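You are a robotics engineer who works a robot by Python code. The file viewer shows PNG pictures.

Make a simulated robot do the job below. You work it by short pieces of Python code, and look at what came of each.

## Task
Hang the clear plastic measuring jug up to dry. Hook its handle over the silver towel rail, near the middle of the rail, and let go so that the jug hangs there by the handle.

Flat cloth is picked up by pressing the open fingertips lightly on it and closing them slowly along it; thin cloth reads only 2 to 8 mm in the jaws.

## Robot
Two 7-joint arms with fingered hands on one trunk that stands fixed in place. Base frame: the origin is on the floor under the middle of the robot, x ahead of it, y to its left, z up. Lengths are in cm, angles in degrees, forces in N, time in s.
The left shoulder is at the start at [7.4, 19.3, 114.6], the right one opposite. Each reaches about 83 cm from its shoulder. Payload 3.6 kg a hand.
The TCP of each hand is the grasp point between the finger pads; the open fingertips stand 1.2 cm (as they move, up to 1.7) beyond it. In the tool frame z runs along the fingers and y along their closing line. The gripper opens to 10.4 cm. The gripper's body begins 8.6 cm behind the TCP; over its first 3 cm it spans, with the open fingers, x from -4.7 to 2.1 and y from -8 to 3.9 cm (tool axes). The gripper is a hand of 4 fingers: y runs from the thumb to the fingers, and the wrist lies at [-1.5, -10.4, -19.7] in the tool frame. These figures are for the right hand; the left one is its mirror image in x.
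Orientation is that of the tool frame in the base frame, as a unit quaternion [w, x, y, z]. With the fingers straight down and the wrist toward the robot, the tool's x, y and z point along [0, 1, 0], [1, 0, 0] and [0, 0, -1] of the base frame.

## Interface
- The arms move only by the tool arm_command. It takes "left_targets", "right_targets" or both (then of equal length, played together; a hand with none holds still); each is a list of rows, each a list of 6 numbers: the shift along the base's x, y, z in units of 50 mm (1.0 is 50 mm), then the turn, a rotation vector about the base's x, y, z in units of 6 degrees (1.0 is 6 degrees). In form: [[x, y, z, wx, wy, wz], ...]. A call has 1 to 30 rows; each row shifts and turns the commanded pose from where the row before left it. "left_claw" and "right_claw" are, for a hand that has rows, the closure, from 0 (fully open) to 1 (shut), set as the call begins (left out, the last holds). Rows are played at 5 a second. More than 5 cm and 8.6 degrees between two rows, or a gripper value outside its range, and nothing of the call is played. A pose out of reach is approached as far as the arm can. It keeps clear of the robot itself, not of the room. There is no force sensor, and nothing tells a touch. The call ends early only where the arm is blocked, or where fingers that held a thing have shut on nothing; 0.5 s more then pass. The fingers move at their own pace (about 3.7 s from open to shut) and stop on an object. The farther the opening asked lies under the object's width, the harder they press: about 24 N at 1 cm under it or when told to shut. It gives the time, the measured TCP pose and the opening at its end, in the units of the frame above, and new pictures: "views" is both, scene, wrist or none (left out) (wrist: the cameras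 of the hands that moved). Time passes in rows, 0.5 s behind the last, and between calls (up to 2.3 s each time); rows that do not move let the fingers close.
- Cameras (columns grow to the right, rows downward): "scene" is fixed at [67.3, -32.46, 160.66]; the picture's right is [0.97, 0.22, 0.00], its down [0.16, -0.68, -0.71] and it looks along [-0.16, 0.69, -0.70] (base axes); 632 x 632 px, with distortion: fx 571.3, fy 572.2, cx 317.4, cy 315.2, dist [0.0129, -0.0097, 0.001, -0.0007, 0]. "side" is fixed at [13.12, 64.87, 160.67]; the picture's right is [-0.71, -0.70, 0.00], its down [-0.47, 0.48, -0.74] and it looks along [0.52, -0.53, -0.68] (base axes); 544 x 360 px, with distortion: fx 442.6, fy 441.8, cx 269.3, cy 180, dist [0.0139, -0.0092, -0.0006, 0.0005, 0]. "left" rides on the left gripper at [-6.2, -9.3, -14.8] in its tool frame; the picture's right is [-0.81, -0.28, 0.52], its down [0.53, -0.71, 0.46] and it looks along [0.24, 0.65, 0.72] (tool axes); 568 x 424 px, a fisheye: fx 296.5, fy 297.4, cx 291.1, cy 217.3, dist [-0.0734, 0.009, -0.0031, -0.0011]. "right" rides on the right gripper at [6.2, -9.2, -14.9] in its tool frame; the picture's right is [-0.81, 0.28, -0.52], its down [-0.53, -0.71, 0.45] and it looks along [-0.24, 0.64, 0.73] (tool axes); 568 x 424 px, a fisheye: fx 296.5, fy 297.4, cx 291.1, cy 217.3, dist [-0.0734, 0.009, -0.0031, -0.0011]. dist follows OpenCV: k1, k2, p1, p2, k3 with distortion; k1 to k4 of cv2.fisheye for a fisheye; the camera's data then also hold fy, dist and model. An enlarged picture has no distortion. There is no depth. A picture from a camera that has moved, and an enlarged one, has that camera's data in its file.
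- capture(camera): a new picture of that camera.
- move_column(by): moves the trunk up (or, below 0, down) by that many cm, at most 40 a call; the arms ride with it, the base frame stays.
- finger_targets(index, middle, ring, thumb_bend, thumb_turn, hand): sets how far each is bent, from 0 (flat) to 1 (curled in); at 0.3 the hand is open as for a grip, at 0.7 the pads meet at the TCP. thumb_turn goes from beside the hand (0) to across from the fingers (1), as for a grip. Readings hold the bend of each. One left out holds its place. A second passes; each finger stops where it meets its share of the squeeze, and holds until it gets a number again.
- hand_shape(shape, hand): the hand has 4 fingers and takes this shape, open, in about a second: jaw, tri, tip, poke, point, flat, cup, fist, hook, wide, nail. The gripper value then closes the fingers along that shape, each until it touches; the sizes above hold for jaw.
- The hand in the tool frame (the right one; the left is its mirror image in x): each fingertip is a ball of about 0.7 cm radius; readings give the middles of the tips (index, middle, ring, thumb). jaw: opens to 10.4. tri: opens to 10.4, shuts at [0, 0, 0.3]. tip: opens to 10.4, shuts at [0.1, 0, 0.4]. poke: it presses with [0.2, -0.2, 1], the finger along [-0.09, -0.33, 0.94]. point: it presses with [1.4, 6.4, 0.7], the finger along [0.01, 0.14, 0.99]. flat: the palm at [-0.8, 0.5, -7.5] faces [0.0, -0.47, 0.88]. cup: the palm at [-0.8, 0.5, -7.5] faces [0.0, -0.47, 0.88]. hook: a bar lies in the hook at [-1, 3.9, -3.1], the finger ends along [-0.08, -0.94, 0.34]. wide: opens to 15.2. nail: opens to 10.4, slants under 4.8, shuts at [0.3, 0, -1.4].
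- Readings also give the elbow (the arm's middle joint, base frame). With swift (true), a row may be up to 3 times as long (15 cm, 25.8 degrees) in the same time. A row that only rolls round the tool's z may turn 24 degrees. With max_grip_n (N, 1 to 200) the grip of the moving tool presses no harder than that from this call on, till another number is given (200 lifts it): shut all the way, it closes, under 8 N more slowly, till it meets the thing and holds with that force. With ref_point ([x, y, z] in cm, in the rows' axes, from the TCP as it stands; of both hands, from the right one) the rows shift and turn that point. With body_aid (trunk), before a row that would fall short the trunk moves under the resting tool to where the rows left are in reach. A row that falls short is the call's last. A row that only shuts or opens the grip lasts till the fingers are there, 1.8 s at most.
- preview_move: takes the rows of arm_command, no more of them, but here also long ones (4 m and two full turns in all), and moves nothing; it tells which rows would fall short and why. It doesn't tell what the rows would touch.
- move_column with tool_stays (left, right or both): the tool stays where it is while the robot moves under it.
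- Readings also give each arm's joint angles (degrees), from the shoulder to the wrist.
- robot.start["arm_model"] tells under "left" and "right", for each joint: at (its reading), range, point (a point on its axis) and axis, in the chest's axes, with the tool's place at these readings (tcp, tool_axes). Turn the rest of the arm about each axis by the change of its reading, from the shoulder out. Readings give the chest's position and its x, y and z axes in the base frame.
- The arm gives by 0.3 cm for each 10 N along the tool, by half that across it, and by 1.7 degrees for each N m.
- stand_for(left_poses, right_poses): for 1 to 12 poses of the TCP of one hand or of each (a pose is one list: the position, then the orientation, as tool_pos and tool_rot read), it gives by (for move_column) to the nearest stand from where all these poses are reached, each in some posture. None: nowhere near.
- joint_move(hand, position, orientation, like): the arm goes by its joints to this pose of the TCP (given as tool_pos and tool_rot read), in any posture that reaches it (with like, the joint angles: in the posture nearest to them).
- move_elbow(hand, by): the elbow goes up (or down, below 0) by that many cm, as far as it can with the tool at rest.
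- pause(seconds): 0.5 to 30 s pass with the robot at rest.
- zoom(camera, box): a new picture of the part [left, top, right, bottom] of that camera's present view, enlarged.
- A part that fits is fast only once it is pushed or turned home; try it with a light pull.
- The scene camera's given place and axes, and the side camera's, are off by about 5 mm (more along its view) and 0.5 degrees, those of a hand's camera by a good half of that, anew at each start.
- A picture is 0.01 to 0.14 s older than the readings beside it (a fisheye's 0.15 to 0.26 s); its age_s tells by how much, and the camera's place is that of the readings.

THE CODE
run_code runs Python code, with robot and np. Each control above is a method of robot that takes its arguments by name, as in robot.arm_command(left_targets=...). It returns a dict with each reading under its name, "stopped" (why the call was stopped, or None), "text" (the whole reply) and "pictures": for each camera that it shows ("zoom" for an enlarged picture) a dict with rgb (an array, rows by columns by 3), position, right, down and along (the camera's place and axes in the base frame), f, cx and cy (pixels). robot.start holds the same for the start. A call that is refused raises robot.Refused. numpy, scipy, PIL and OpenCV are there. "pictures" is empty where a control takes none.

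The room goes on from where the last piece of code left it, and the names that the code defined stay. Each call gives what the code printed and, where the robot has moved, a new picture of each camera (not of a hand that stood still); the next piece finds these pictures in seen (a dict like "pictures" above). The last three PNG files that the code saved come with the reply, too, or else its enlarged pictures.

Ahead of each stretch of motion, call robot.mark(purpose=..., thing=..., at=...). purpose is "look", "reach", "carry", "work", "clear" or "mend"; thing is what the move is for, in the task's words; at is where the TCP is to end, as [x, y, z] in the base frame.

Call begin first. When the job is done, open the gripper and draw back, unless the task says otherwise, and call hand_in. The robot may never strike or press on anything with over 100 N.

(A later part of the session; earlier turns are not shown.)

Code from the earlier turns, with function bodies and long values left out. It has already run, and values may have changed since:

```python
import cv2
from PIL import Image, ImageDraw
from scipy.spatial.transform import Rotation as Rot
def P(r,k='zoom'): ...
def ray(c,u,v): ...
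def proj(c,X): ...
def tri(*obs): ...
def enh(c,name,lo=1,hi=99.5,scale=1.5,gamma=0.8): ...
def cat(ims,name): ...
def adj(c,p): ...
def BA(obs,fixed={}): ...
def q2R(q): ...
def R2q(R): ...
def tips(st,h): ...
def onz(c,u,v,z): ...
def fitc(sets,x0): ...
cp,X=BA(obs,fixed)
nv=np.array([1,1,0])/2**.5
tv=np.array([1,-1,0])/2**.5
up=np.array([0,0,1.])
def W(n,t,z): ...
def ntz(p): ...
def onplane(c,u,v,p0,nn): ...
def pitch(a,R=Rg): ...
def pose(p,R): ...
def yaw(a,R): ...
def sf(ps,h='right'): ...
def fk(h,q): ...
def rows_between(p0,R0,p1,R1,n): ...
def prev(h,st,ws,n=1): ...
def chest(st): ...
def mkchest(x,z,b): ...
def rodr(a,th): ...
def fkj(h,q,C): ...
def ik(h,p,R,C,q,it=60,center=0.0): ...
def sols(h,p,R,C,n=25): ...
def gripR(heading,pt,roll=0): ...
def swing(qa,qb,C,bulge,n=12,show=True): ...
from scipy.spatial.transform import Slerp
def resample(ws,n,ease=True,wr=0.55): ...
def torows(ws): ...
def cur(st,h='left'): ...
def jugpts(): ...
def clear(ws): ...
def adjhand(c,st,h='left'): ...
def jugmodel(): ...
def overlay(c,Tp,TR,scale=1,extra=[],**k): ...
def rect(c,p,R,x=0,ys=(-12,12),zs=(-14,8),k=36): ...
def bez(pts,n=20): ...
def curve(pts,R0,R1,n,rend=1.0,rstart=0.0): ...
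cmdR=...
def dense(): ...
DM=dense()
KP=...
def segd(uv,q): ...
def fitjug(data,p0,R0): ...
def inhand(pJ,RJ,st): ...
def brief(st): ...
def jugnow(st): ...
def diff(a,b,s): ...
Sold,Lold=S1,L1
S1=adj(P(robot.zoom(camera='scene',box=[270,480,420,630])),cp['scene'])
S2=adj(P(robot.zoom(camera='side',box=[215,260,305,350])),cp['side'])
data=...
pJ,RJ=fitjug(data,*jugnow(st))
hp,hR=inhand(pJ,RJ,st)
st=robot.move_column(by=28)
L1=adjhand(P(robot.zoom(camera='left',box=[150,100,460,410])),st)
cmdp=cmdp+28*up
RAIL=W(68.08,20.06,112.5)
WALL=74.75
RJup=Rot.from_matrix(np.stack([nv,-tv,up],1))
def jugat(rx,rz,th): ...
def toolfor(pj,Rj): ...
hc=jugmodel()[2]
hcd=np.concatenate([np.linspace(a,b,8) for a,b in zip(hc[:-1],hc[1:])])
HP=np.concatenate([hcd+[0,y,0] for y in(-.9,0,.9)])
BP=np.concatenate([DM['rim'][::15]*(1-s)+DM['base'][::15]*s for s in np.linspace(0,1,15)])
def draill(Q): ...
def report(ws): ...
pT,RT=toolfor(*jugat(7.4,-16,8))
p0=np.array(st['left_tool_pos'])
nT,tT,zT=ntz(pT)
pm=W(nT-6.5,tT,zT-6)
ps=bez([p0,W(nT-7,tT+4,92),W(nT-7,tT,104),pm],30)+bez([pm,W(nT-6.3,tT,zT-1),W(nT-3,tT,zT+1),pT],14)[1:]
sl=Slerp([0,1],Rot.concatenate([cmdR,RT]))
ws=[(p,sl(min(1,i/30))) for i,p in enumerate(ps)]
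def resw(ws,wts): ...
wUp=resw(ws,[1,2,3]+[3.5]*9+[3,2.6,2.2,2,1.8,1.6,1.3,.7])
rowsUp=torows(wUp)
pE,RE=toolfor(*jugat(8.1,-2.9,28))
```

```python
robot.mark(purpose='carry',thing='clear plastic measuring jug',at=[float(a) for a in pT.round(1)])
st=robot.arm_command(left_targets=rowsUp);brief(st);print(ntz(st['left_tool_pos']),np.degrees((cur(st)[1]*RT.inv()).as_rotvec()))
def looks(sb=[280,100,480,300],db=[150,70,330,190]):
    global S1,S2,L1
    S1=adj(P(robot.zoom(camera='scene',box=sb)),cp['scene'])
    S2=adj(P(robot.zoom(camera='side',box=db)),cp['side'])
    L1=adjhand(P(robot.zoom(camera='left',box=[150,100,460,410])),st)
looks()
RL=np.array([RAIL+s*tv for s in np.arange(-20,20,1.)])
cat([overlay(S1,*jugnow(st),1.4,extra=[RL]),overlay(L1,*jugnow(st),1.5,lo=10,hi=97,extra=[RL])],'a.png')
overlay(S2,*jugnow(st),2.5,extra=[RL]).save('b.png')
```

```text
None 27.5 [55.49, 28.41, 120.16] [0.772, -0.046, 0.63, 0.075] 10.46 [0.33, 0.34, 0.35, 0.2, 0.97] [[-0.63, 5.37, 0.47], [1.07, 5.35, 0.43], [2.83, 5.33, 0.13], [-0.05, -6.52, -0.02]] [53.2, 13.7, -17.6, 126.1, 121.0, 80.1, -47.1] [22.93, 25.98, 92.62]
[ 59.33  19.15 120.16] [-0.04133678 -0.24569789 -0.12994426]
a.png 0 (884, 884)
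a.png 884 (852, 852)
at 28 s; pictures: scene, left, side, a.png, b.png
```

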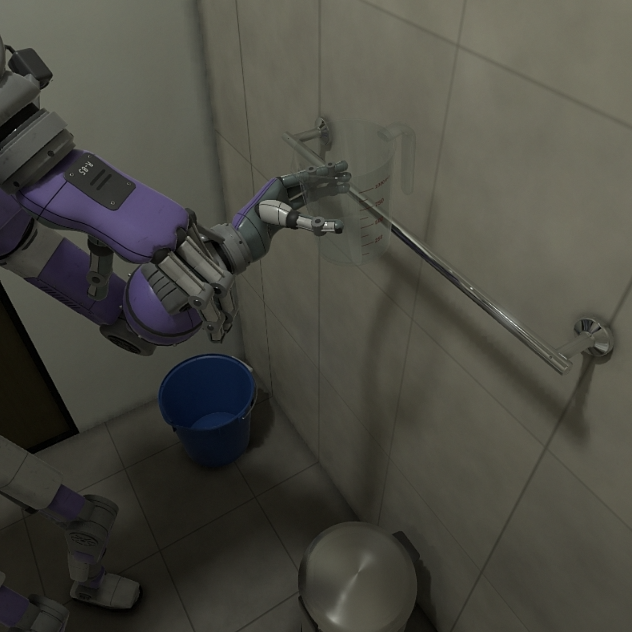

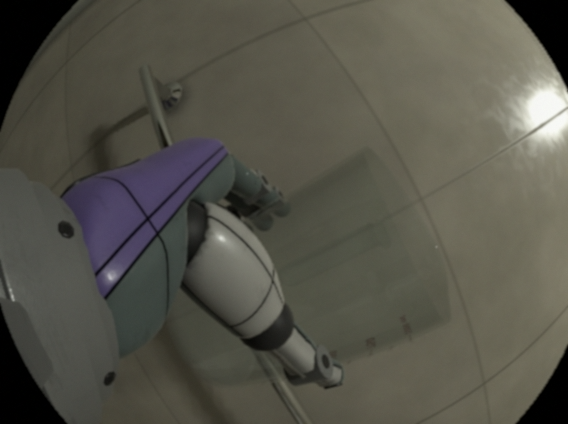

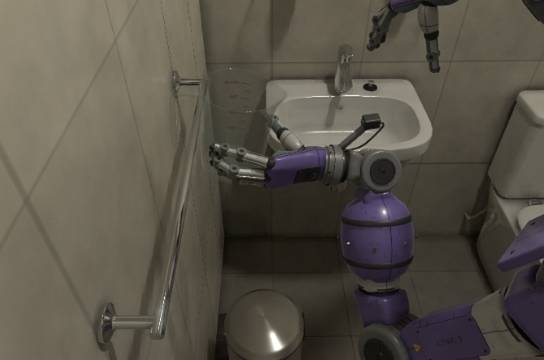

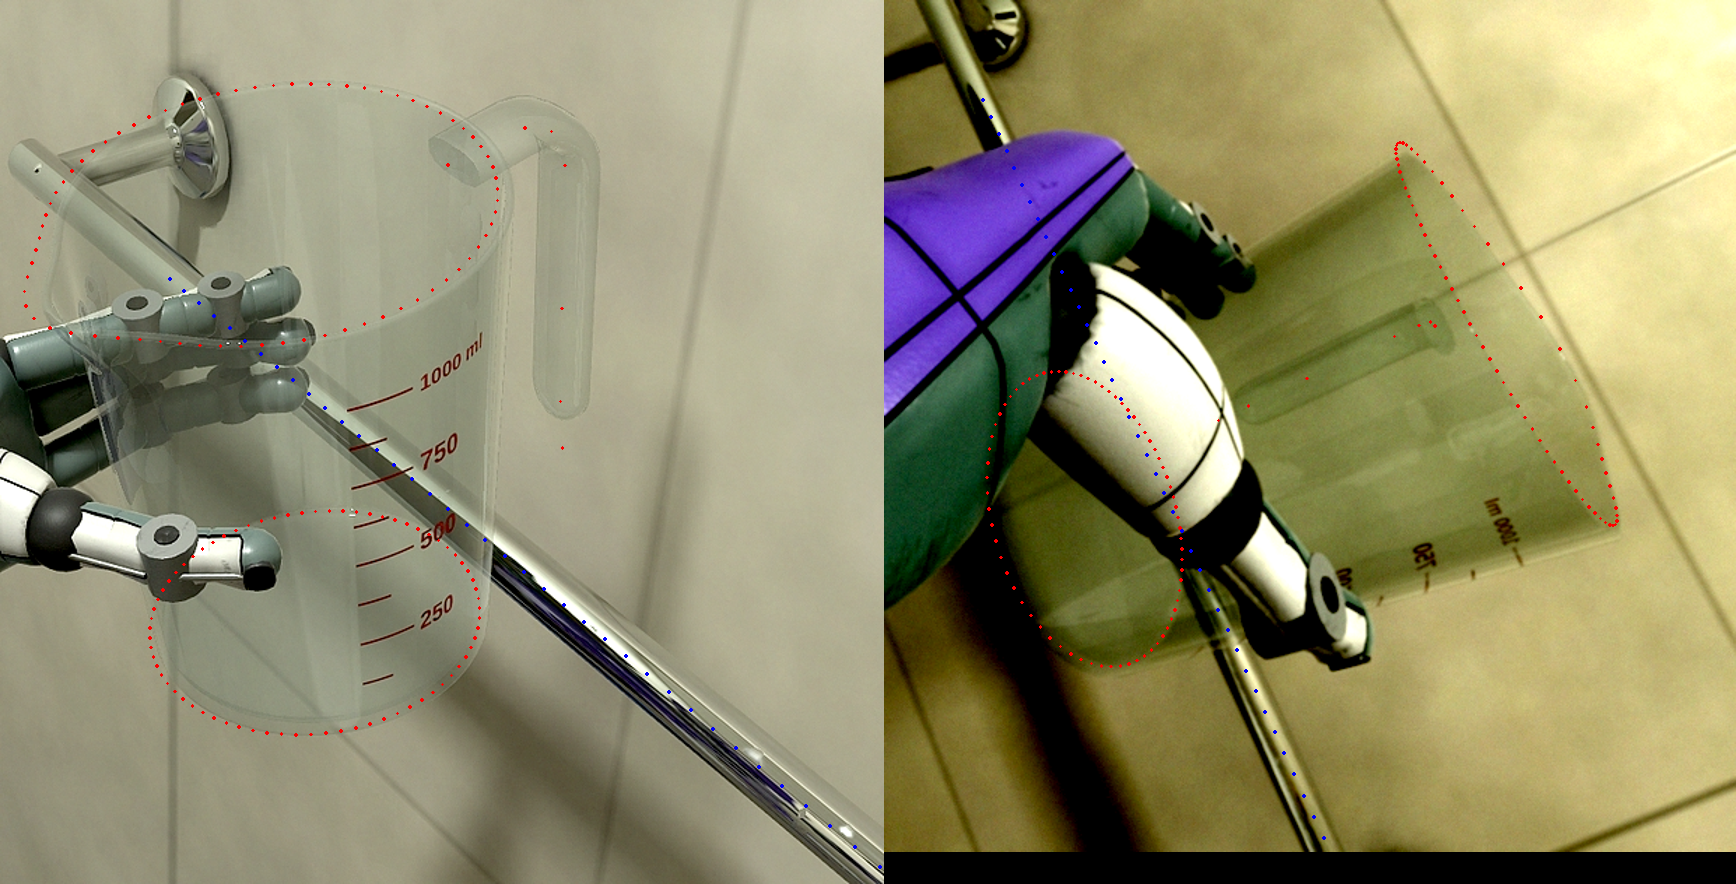

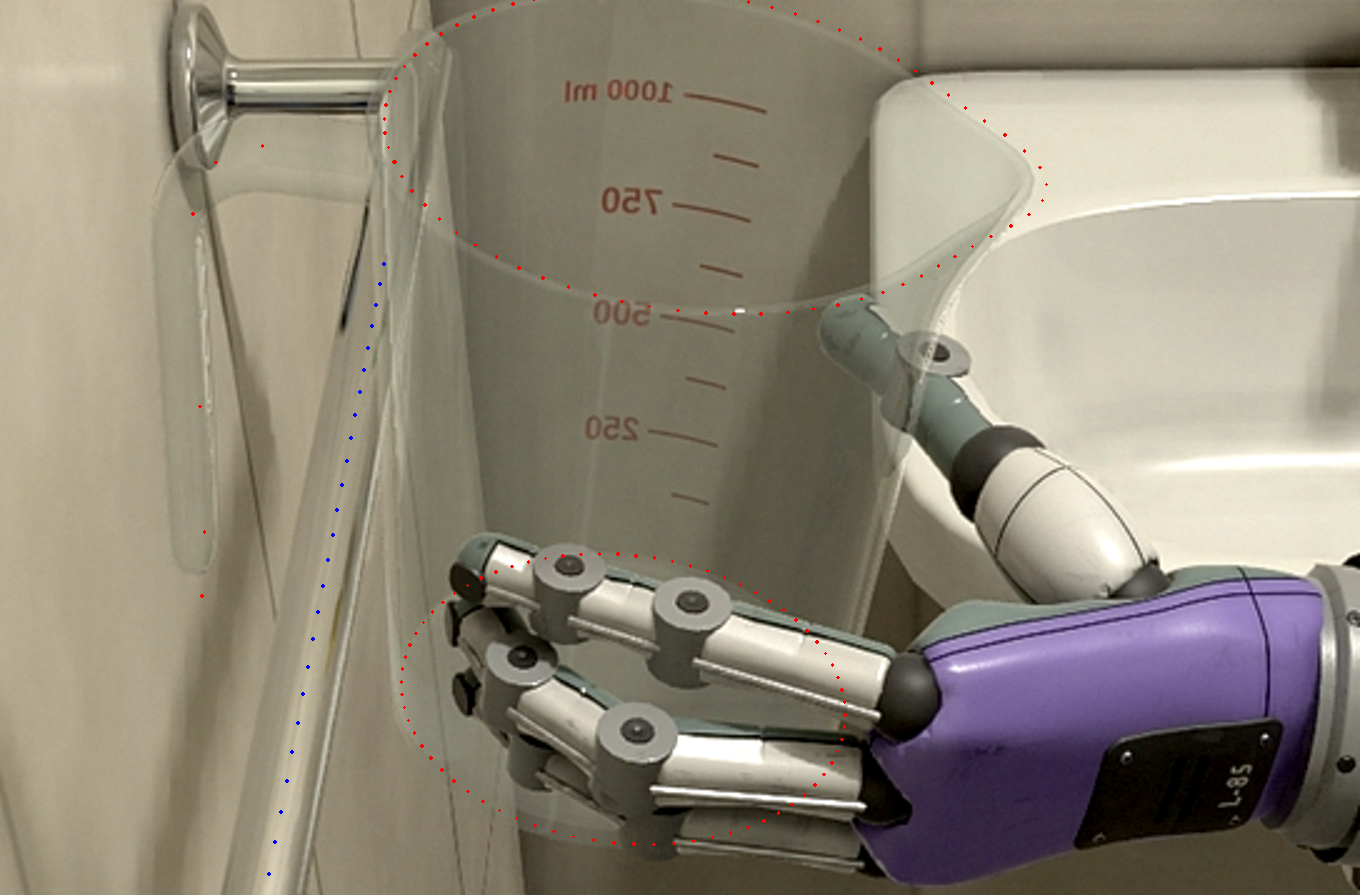

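```python
tipP=tri((S1,561/1.4,404/1.4),(S2,192/2.5,560/2.5),(L1,(1258-884)/1.5,409/1.5));print('tip',ntz(tipP[0]),tipP[1])
rootP=tri((S1,455/1.4,161/1.4),(L1,(1437-884)/1.5,327/1.5));print('root',ntz(rootP[0]),rootP[1])
data=[(S1,1.4,'rim',[(320,82),(240,90),(400,94),(470,126),(509,205),(480,270),(420,312),(330,339),(235,344),(60,215)]),
(S1,1.4,'base',[(352,511),(300,734),(200,707),(158,640),(400,716),(470,665)]),(S1,1.4,'root',(455,161)),
(S2,2.5,'rim',[(500,3),(430,38),(372,125),(455,236),(540,279),(640,305),(740,312),(830,298),(840,35),(915,73)]),(S2,2.5,'base',[(394,690),(425,768),(530,830),(600,845)]),(S2,2.5,'spout',(1032,183)),
(L1,1.5,'rim',[(1405-884,151),(1619-884,533),(1558-884,349)]),(L1,1.5,'root',(1437-884,327))]
pJ,RJ=fitjug(data,*jugnow(st))
print('tip in jug',RJ.inv().apply(tipP[0]-pJ).round(2))
KP['tip']=RJ.inv().apply(tipP[0]-pJ)*[1,0,1]
data+=[(S1,1.4,'tip',(561,404)),(S2,2.5,'tip',(192,560)),(L1,1.5,'tip',(1258-884,409))]
pJ,RJ=fitjug(data,pJ,RJ);hp,hR=inhand(pJ,RJ,st)
Ha=adj(P(robot.zoom(camera='scene',box=[350,112,440,202])),cp['scene'])
Hb=adj(P(robot.zoom(camera='side',box=[140,78,250,152])),cp['side'])
def rectj(c,p,R,y=0,xs=(3,12),zs=(-14,2),k=55):
    Xx,Z=np.meshgrid(np.arange(xs[0],xs[1],1/k),np.arange(zs[1],zs[0],-1/k))
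    uv=proj(c,p+R.apply(np.stack([Xx.ravel(),np.full(Xx.size,y),Z.ravel()],1))).astype(np.float32)
    im=Image.fromarray(cv2.remap(np.array(enh(c,None,scale=1,lo=5)),uv[:,0].reshape(Z.shape),uv[:,1].reshape(Z.shape),cv2.INTER_CUBIC));d=ImageDraw.Draw(im)
    for x in range(*xs):
        d.text(((x-xs[0])*k,2),str(x),fill='blue')
        for z in range(*zs):
            u,v=(x-xs[0])*k,(zs[1]-z)*k;d.ellipse([u-1.5,v-1.5,u+1.5,v+1.5],fill='blue')
            if x==xs[0]: d.text((4,v),str(z),fill='blue')
    return im
cat([rectj(Ha,pJ,RJ),rectj(Hb,pJ,RJ)],'a.png')
```

```text
tip [ 69.69  20.2  117.68] [0.14, 0.51, 0.58]
root [ 64.61  20.26 127.01] [0.0, 0.0]
rms 0.067 max 0.21
tip in jug [  9.4   -0.06 -11.05]
rms 0.139 max 0.6
rim ntz [ 58.88  20.35 127.32] axis ntz [-13.33   0.5   99.11] handle dir [99.08 -2.36 13.34]
in tool: rim [-6.97 -1.07  1.78] axis [-0.994 -0.057  0.097] axis at x=0 [ 0.   -0.67  1.1 ] handle [0.045 0.591 0.806]
a.png 0 (495, 880)
a.png 495 (495, 880)
at 28 s; pictures: a.png
```

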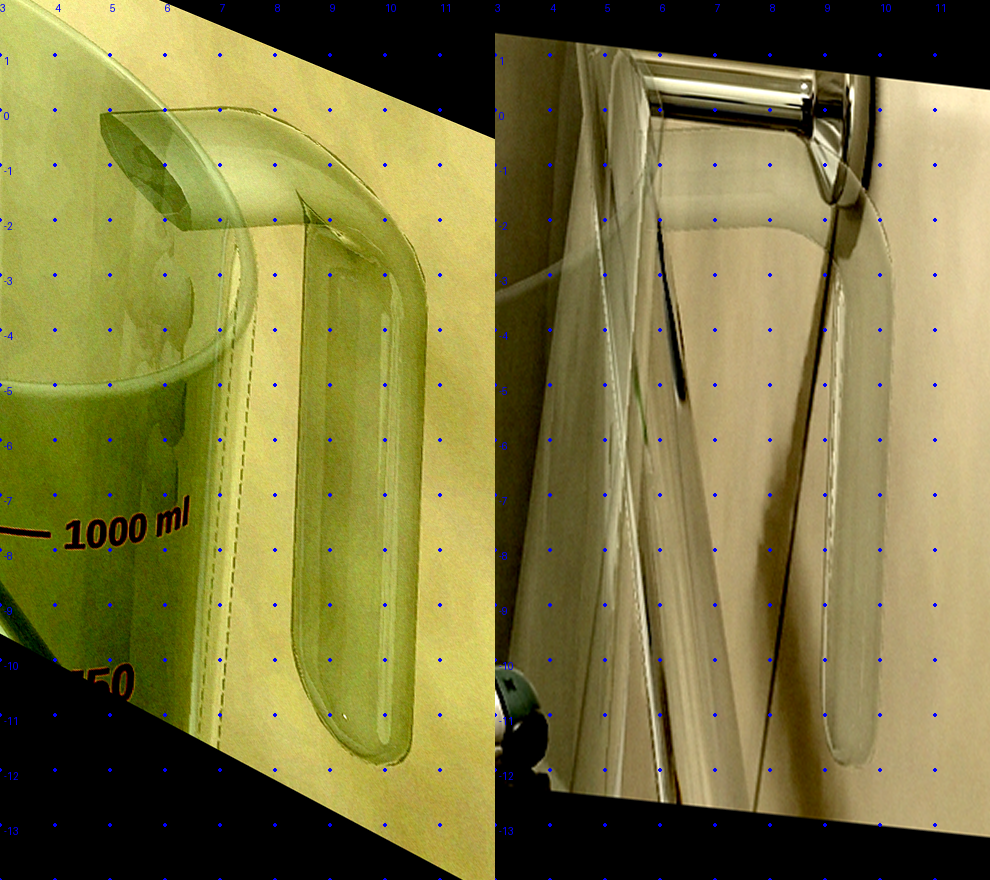

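```python
def jugmodel():
    hc=np.array([[5.7,0,-1.15],[7.9,0,-1.15],[8.9,0,-1.45],[9.55,0,-2.1],[9.7,0,-3],[9.6,0,-7],[9.47,0,-10.8]])
    return [DM['rim'][::10],DM['base'][::10],hc]
hc=jugmodel()[2];hcd=np.concatenate([np.linspace(a,b,10) for a,b in zip(hc[:-1],hc[1:])])
HP=np.concatenate([hcd+[0,y,0] for y in(-.7,0,.7)])
r0=RJ.inv().apply(RAIL-pJ);print(r0)
from scipy.interpolate import PchipInterpolator
keys=np.array([[7.25,-11.5,10.5],[7.45,-7.5,17],[7.7,-4.6,26],[8.1,-2.95,36]])
f=PchipInterpolator(np.arange(4),keys)
ws=[cur(st)]+[toolfor(*jugat(*f(s))) for s in np.linspace(0,3,25)]
wDn=resw(ws,[.6,1.1,1.5,1.6,1.6,1.6,1.6,1.5,1.4,1.2,1.1,.9,.8,.6,.4,.25])
rowsDn=torows(wDn);report(wDn)
pE,RE=wDn[-1];pF,RF=toolfor(*jugat(8.25,-2.65,39))
print(robot.preview_move(left_targets=rowsDn+rows_between(pE,RE,pF,RF,1)+rows_between(pF,RF,pF-RF.apply([0,0,18]),RF,2))['text'])
```

```text
[  7.14030473   0.04221815 -15.9156433 ]
rows 16 max cm 1.53 max deg 2.78
[ 59.33  19.15 120.16] handle-rail 4.25 body-rail 1.81 finger-rail 5.3 wall 4.53
[ 59.37  19.12 119.59] handle-rail 3.78 body-rail 1.52 finger-rail 4.9 wall 4.48
[ 59.45  19.06 118.54] handle-rail 2.94 body-rail 1.26 finger-rail 4.1 wall 4.38
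[ 59.55  18.98 117.1 ] handle-rail 1.89 body-rail 1.22 finger-rail 3.3 wall 4.26
[ 59.66  18.89 115.58] handle-rail 1.04 body-rail 1.21 finger-rail 2.7 wall 4.13
[ 59.8   18.88 114.05] handle-rail 0.82 body-rail 1.16 finger-rail 2.5 wall 3.96
[ 60.    18.88 112.53] handle-rail 0.80 body-rail 1.14 finger-rail 2.5 wall 3.71
[ 60.27  18.88 111.02] handle-rail 0.78 body-rail 1.16 finger-rail 2.5 wall 3.40
[ 60.63  18.88 109.62] handle-rail 0.74 body-rail 1.17 finger-rail 2.6 wall 3.02
[ 61.05  18.88 108.35] handle-rail 0.70 body-rail 1.16 finger-rail 2.8 wall 2.60
[ 61.5   18.88 107.29] handle-rail 0.64 body-rail 1.14 finger-rail 3.0 wall 2.17
[ 61.98  18.88 106.35] handle-rail 0.57 body-rail 1.19 finger-rail 3.4 wall 1.74
[ 62.42  18.88 105.61] handle-rail 0.49 body-rail 1.26 finger-rail 3.7 wall 1.36
[ 62.85  18.88 104.98] handle-rail 0.41 body-rail 1.32 finger-rail 4.0 wall 1.01
[ 63.2   18.88 104.52] handle-rail 0.34 body-rail 1.37 finger-rail 4.2 wall 0.74
[ 63.45  18.88 104.22] handle-rail 0.26 body-rail 1.43 finger-rail 4.4 wall 0.56
[ 63.61  18.88 104.04] handle-rail 0.20 body-rail 1.47 finger-rail 4.5 wall 0.45
every row is in reach
left fingertips at the last pose, as now bent (base frame): [[42.8, 37.0, 95.6], [43.8, 37.6, 94.3], [44.4, 38.3, 92.8], [45.4, 26.3, 91.0]]
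at 28 s; pictures: scene, side
```

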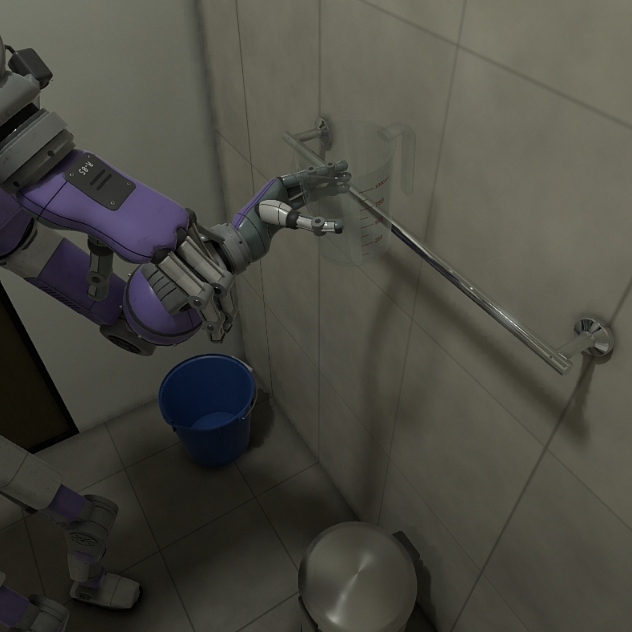

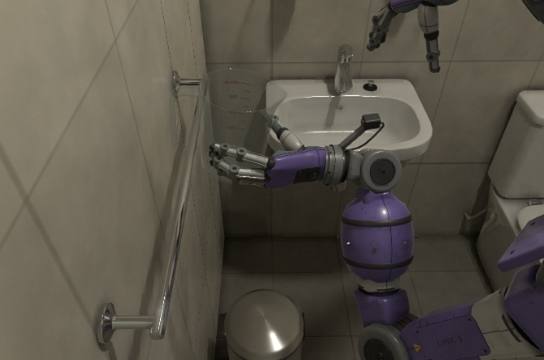

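```python
robot.mark(purpose='carry',thing='clear plastic measuring jug',at=[float(a) for a in pE.round(1)])
st=robot.arm_command(left_targets=rowsDn);brief(st);print(ntz(st['left_tool_pos']),np.degrees((cur(st)[1]*RE.inv()).as_rotvec()))
looks([280,205,460,385],[150,145,300,245])
Ha=adj(P(robot.zoom(camera='scene',box=[360,205,450,295])),cp['scene'])
Hb=adj(P(robot.zoom(camera='side',box=[150,155,230,209])),cp['side'])
cat([overlay(S1,*jugnow(st),1.4,extra=[RL]),overlay(L1,*jugnow(st),1.5,lo=10,hi=97,extra=[RL])],'a.png')
overlay(S2,*jugnow(st),2.5,extra=[RL]).save('b.png')
cat([enh(Ha,None,scale=1.2),enh(Hb,None,scale=2)],'c.png')
```

```text
None 31.0 [58.17, 31.62, 104.21] [0.865, 0.083, 0.466, 0.166] 10.47 [0.33, 0.35, 0.35, 0.2, 0.97] [[-0.63, 5.37, 0.47], [1.07, 5.35, 0.43], [2.83, 5.33, 0.13], [-0.05, -6.52, -0.02]] [43.0, 24.6, -25.8, 84.3, 78.1, 72.5, 21.8] [17.42, 31.16, 91.8]
[ 63.49  18.77 104.21] [-0.15107827  0.0094454   0.1465873 ]
a.png 0 (884, 884)
a.png 884 (852, 852)
c.png 0 (758, 758)
c.png 758 (1088, 716)
at 31 s; pictures: scene, left, side, a.png, b.png, c.png
```

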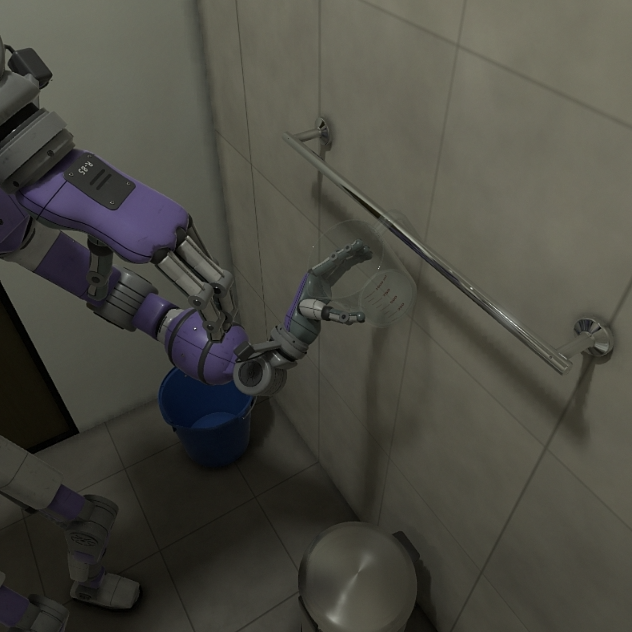

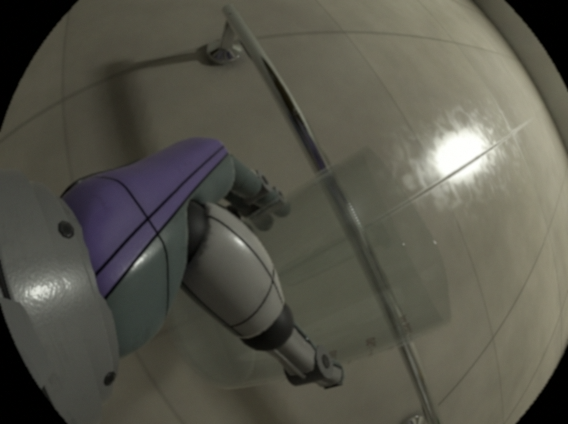

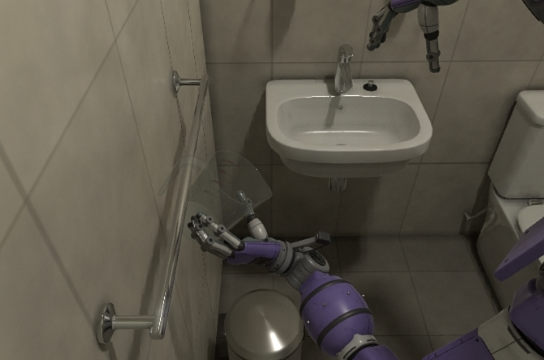

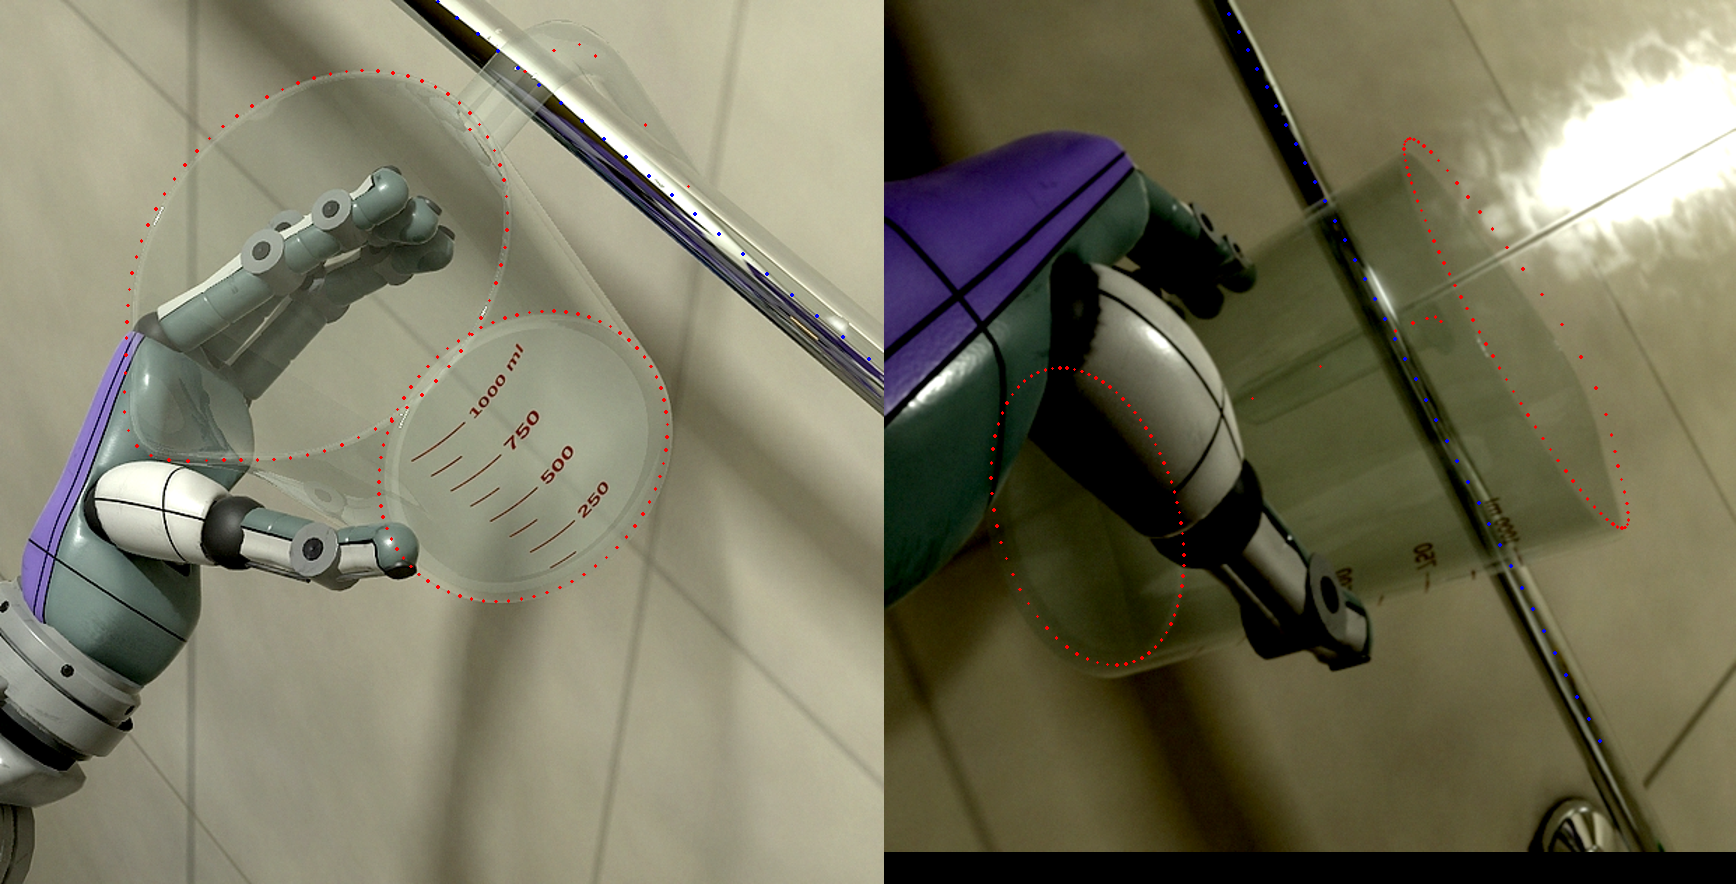

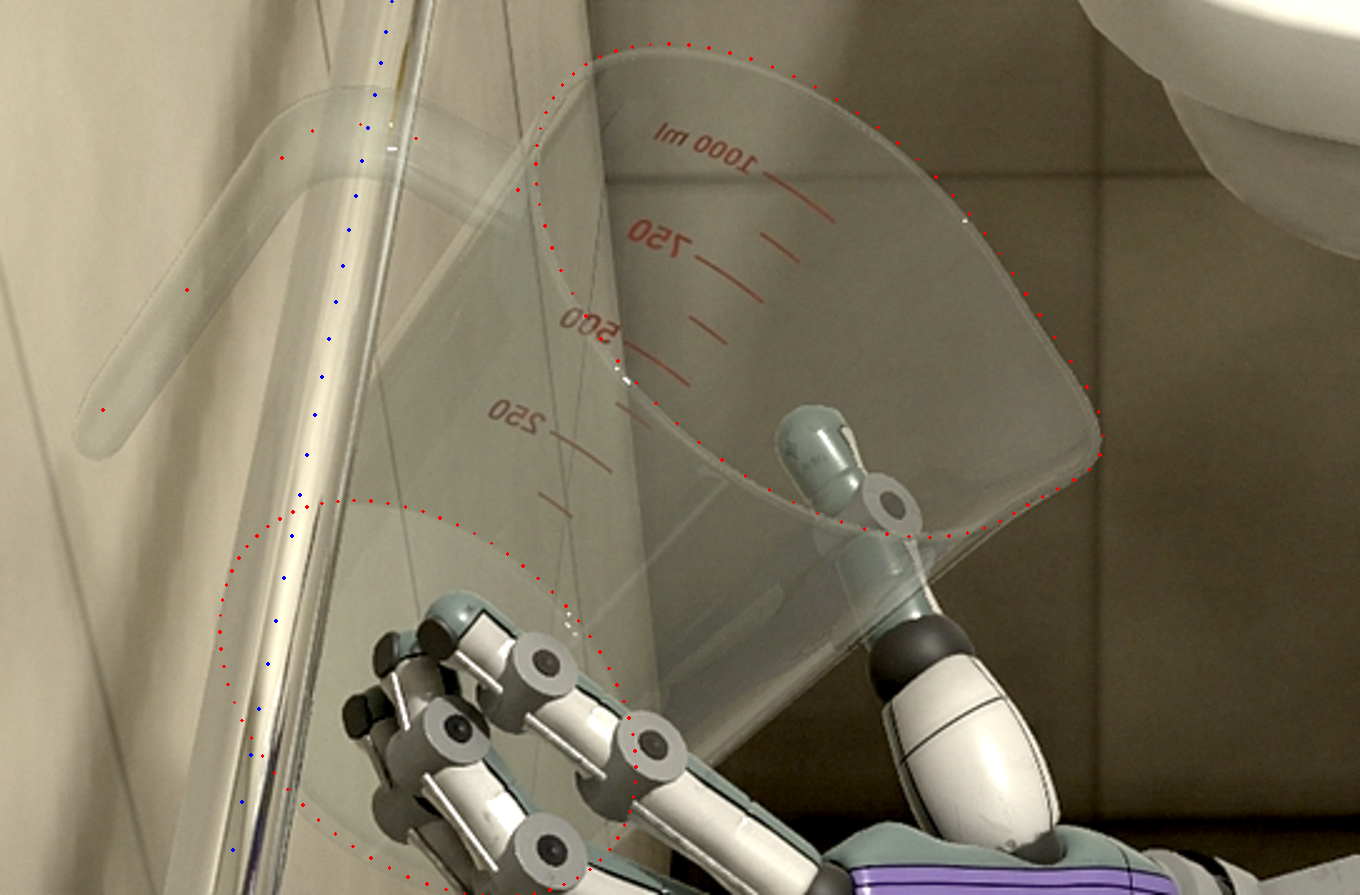

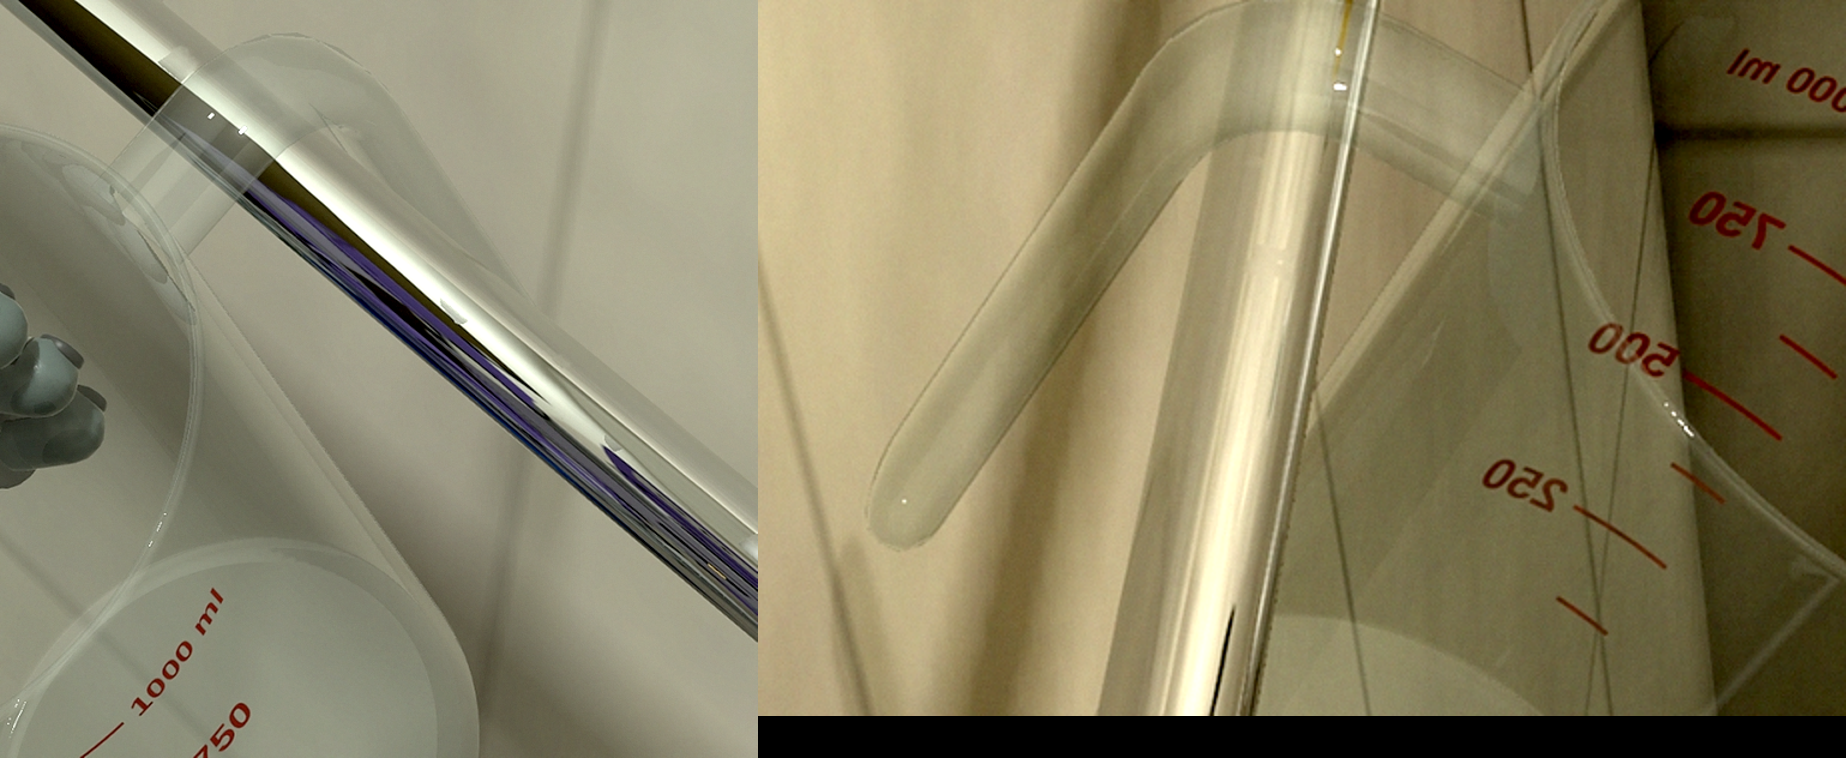

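```python
print(jugnow(st)[1].inv().apply(RAIL-jugnow(st)[0]))
p,R=cur(st);pF,RF=toolfor(*jugat(8.22,-2.72,37.3));print(ntz(pF-p))
rows=rows_between(p,R,pF,RF,2)
robot.mark(purpose='carry',thing='clear plastic measuring jug',at=[float(a) for a in pF.round(1)])
st=robot.arm_command(left_targets=rows);brief(st)
robot.mark(purpose='clear',thing='clear plastic measuring jug',at=[float(a) for a in pF.round(1)])
st=robot.arm_command(left_targets=[[0]*6],left_claw=0.0);brief(st)
looks([280,205,460,385],[150,145,300,275])
cat([overlay(S1,*jugnow(st),1.4),overlay(L1,*jugnow(st),1.5,lo=10,hi=97)],'a.png')
overlay(S2,*jugnow(st),2.5).save('b.png')
```

```text
[ 8.08405093 -0.13434919 -3.13491828]
[ 0.35  0.11 -0.52]
None 31.7 [58.51, 31.97, 103.6] [0.866, 0.091, 0.461, 0.171] 10.47 [0.33, 0.35, 0.35, 0.2, 0.97] [[-0.63, 5.37, 0.47], [1.07, 5.35, 0.43], [2.83, 5.33, 0.13], [-0.05, -6.52, -0.02]] [43.9, 24.7, -26.4, 81.2, 76.6, 73.3, 24.2] [17.98, 31.18, 91.7]
None 33.3 [58.5, 31.97, 103.61] [0.866, 0.09, 0.461, 0.171] 15.15 [0.14, 0.16, 0.13, 0.0, 1.0] [[-0.54, 8.19, -1.36], [1.07, 8.39, -1.29], [2.79, 8.38, -1.6], [-0.02, -8.29, -1.5]] [43.9, 24.7, -26.4, 81.2, 76.6, 73.3, 24.2] [17.78, 31.22, 92.04]
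a.png 0 (884, 884)
a.png 884 (852, 852)
at 33 s; pictures: scene, left, side, a.png, b.png
```

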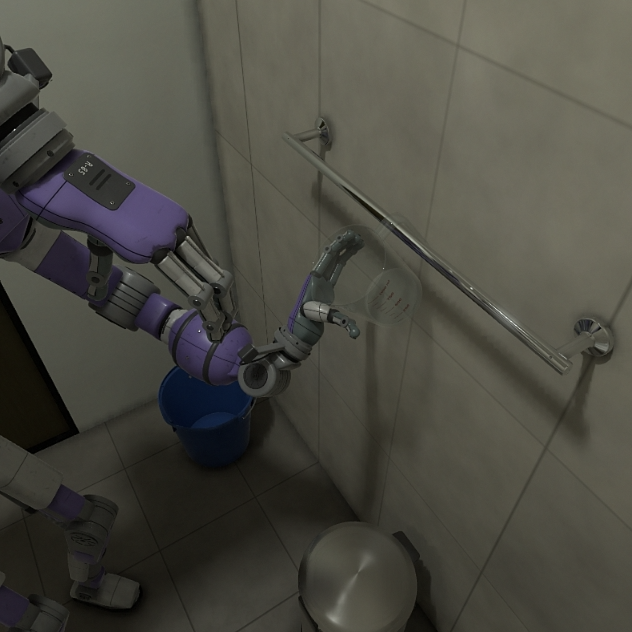

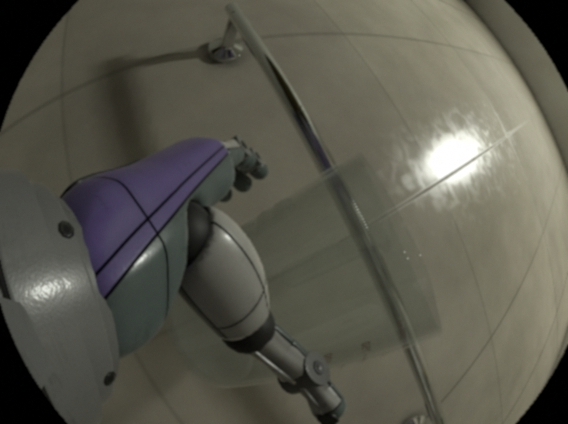

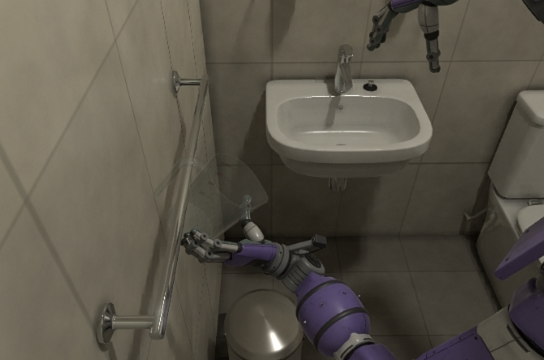

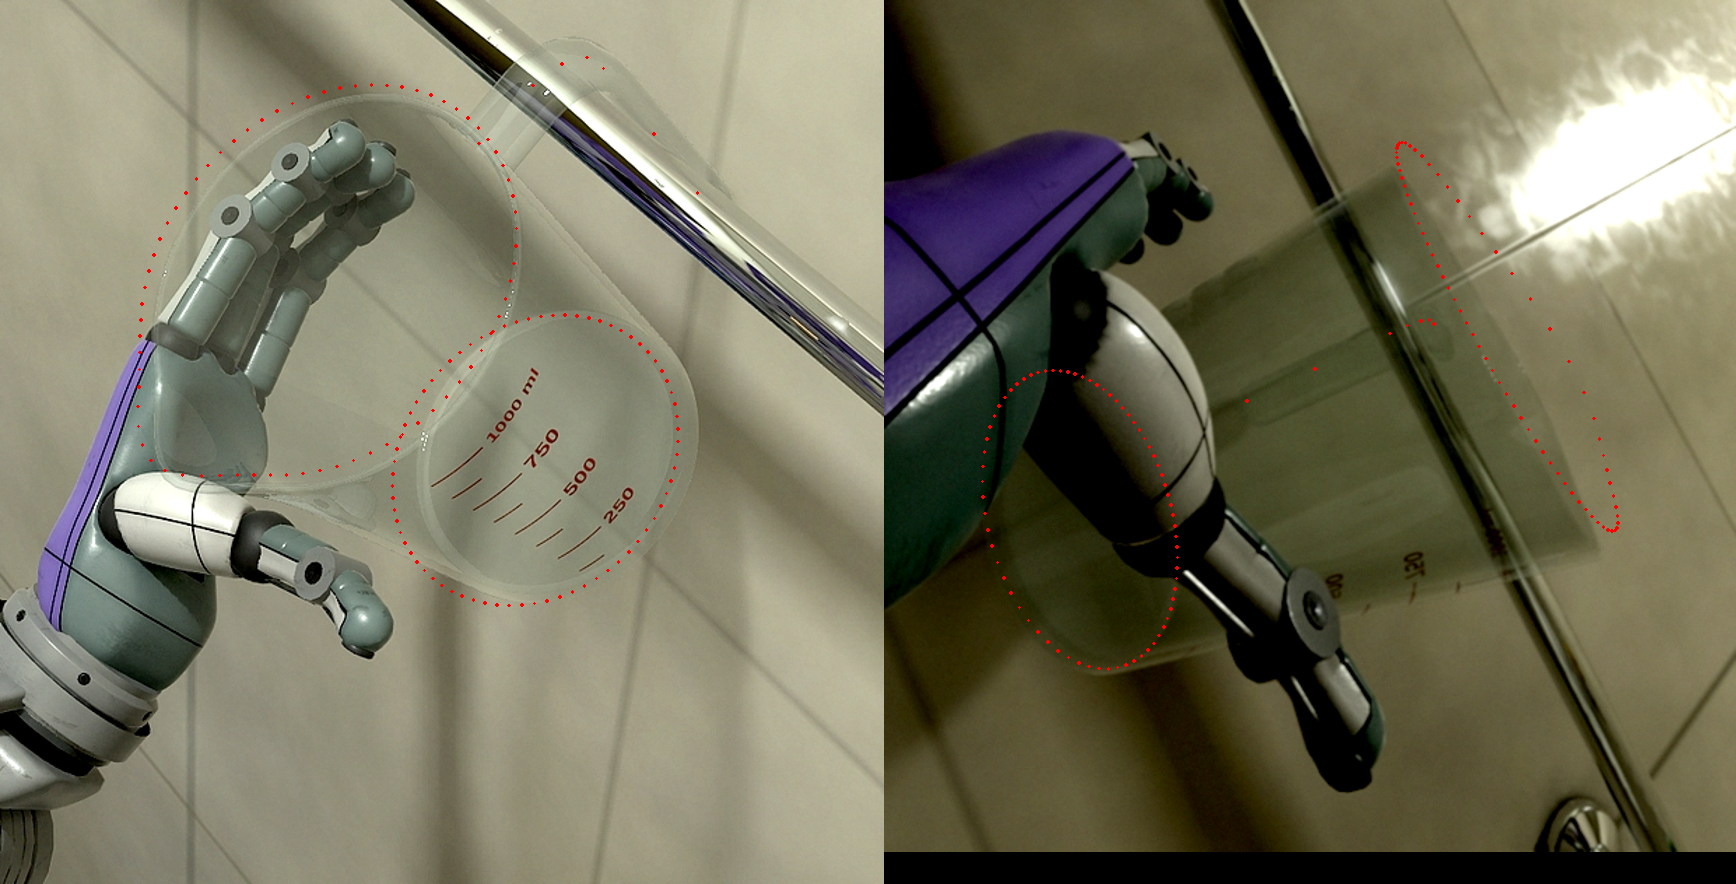

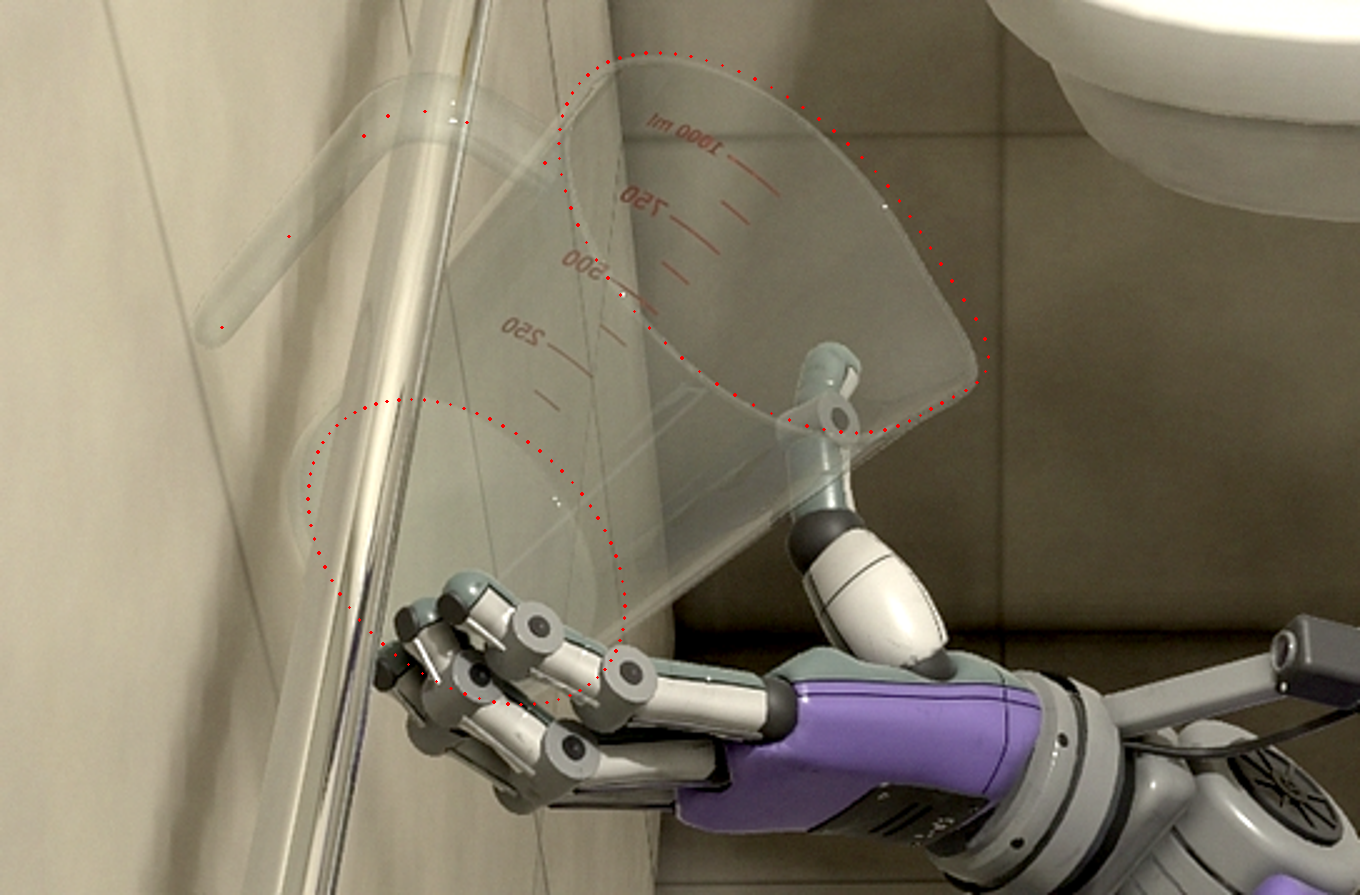

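```python
p,R=cur(st);pB=p-R.apply([0,0,18])
w=resw([(p,R),(pB,R)],[.8,1.6,2.4,3,3,3,2.5,1.2]);rows=torows(w)
pv=robot.preview_move(left_targets=rows);print(pv['text'])
if pv['text'].startswith('every'):
    robot.mark(purpose='clear',thing='clear plastic measuring jug',at=[float(a) for a in pB.round(1)])
    st=robot.arm_command(left_targets=rows);brief(st)
    So,S2o=S1,S2
    looks([280,205,460,385],[150,145,300,275])
    cat([enh(S1,None,scale=1.1),enh(S2,None,scale=1.9)],'a.png')
    cat([diff(So,S1,1),diff(S2o,S2,1.7)],'b.png')
    print('handle bend',ntz(tri((S1,585/1.4,60/1.4),(S2,420/2.5,108/2.5))[0]),'rail middle',ntz(RAIL))
```

```text
rows 8 max cm 3.09 max deg 0.0
every row is in reach
left fingertips at the last pose, as now bent (base frame): [[40.5, 39.2, 95.8], [41.4, 39.9, 94.6], [42.1, 40.6, 93.2], [44.2, 24.2, 90.1]]
None 35.4 [43.55, 31.75, 93.7] [0.866, 0.091, 0.461, 0.171] 15.15 [0.14, 0.16, 0.13, 0.0, 1.0] [[-0.54, 8.19, -1.36], [1.07, 8.39, -1.29], [2.79, 8.38, -1.6], [-0.02, -8.29, -1.5]] [20.6, 28.7, -28.7, 88.6, 70.2, 89.7, 33.0] [6.18, 33.08, 90.52]
a.png 0 (695, 695)
a.png 695 (1033, 680)
b.png 0 (632, 632)
b.png 632 (924, 608)
handle bend [ 68.39  20.28 113.83] rail middle [ 68.08  20.06 112.5 ]
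at 35 s; pictures: scene, left, side, a.png, b.png
```

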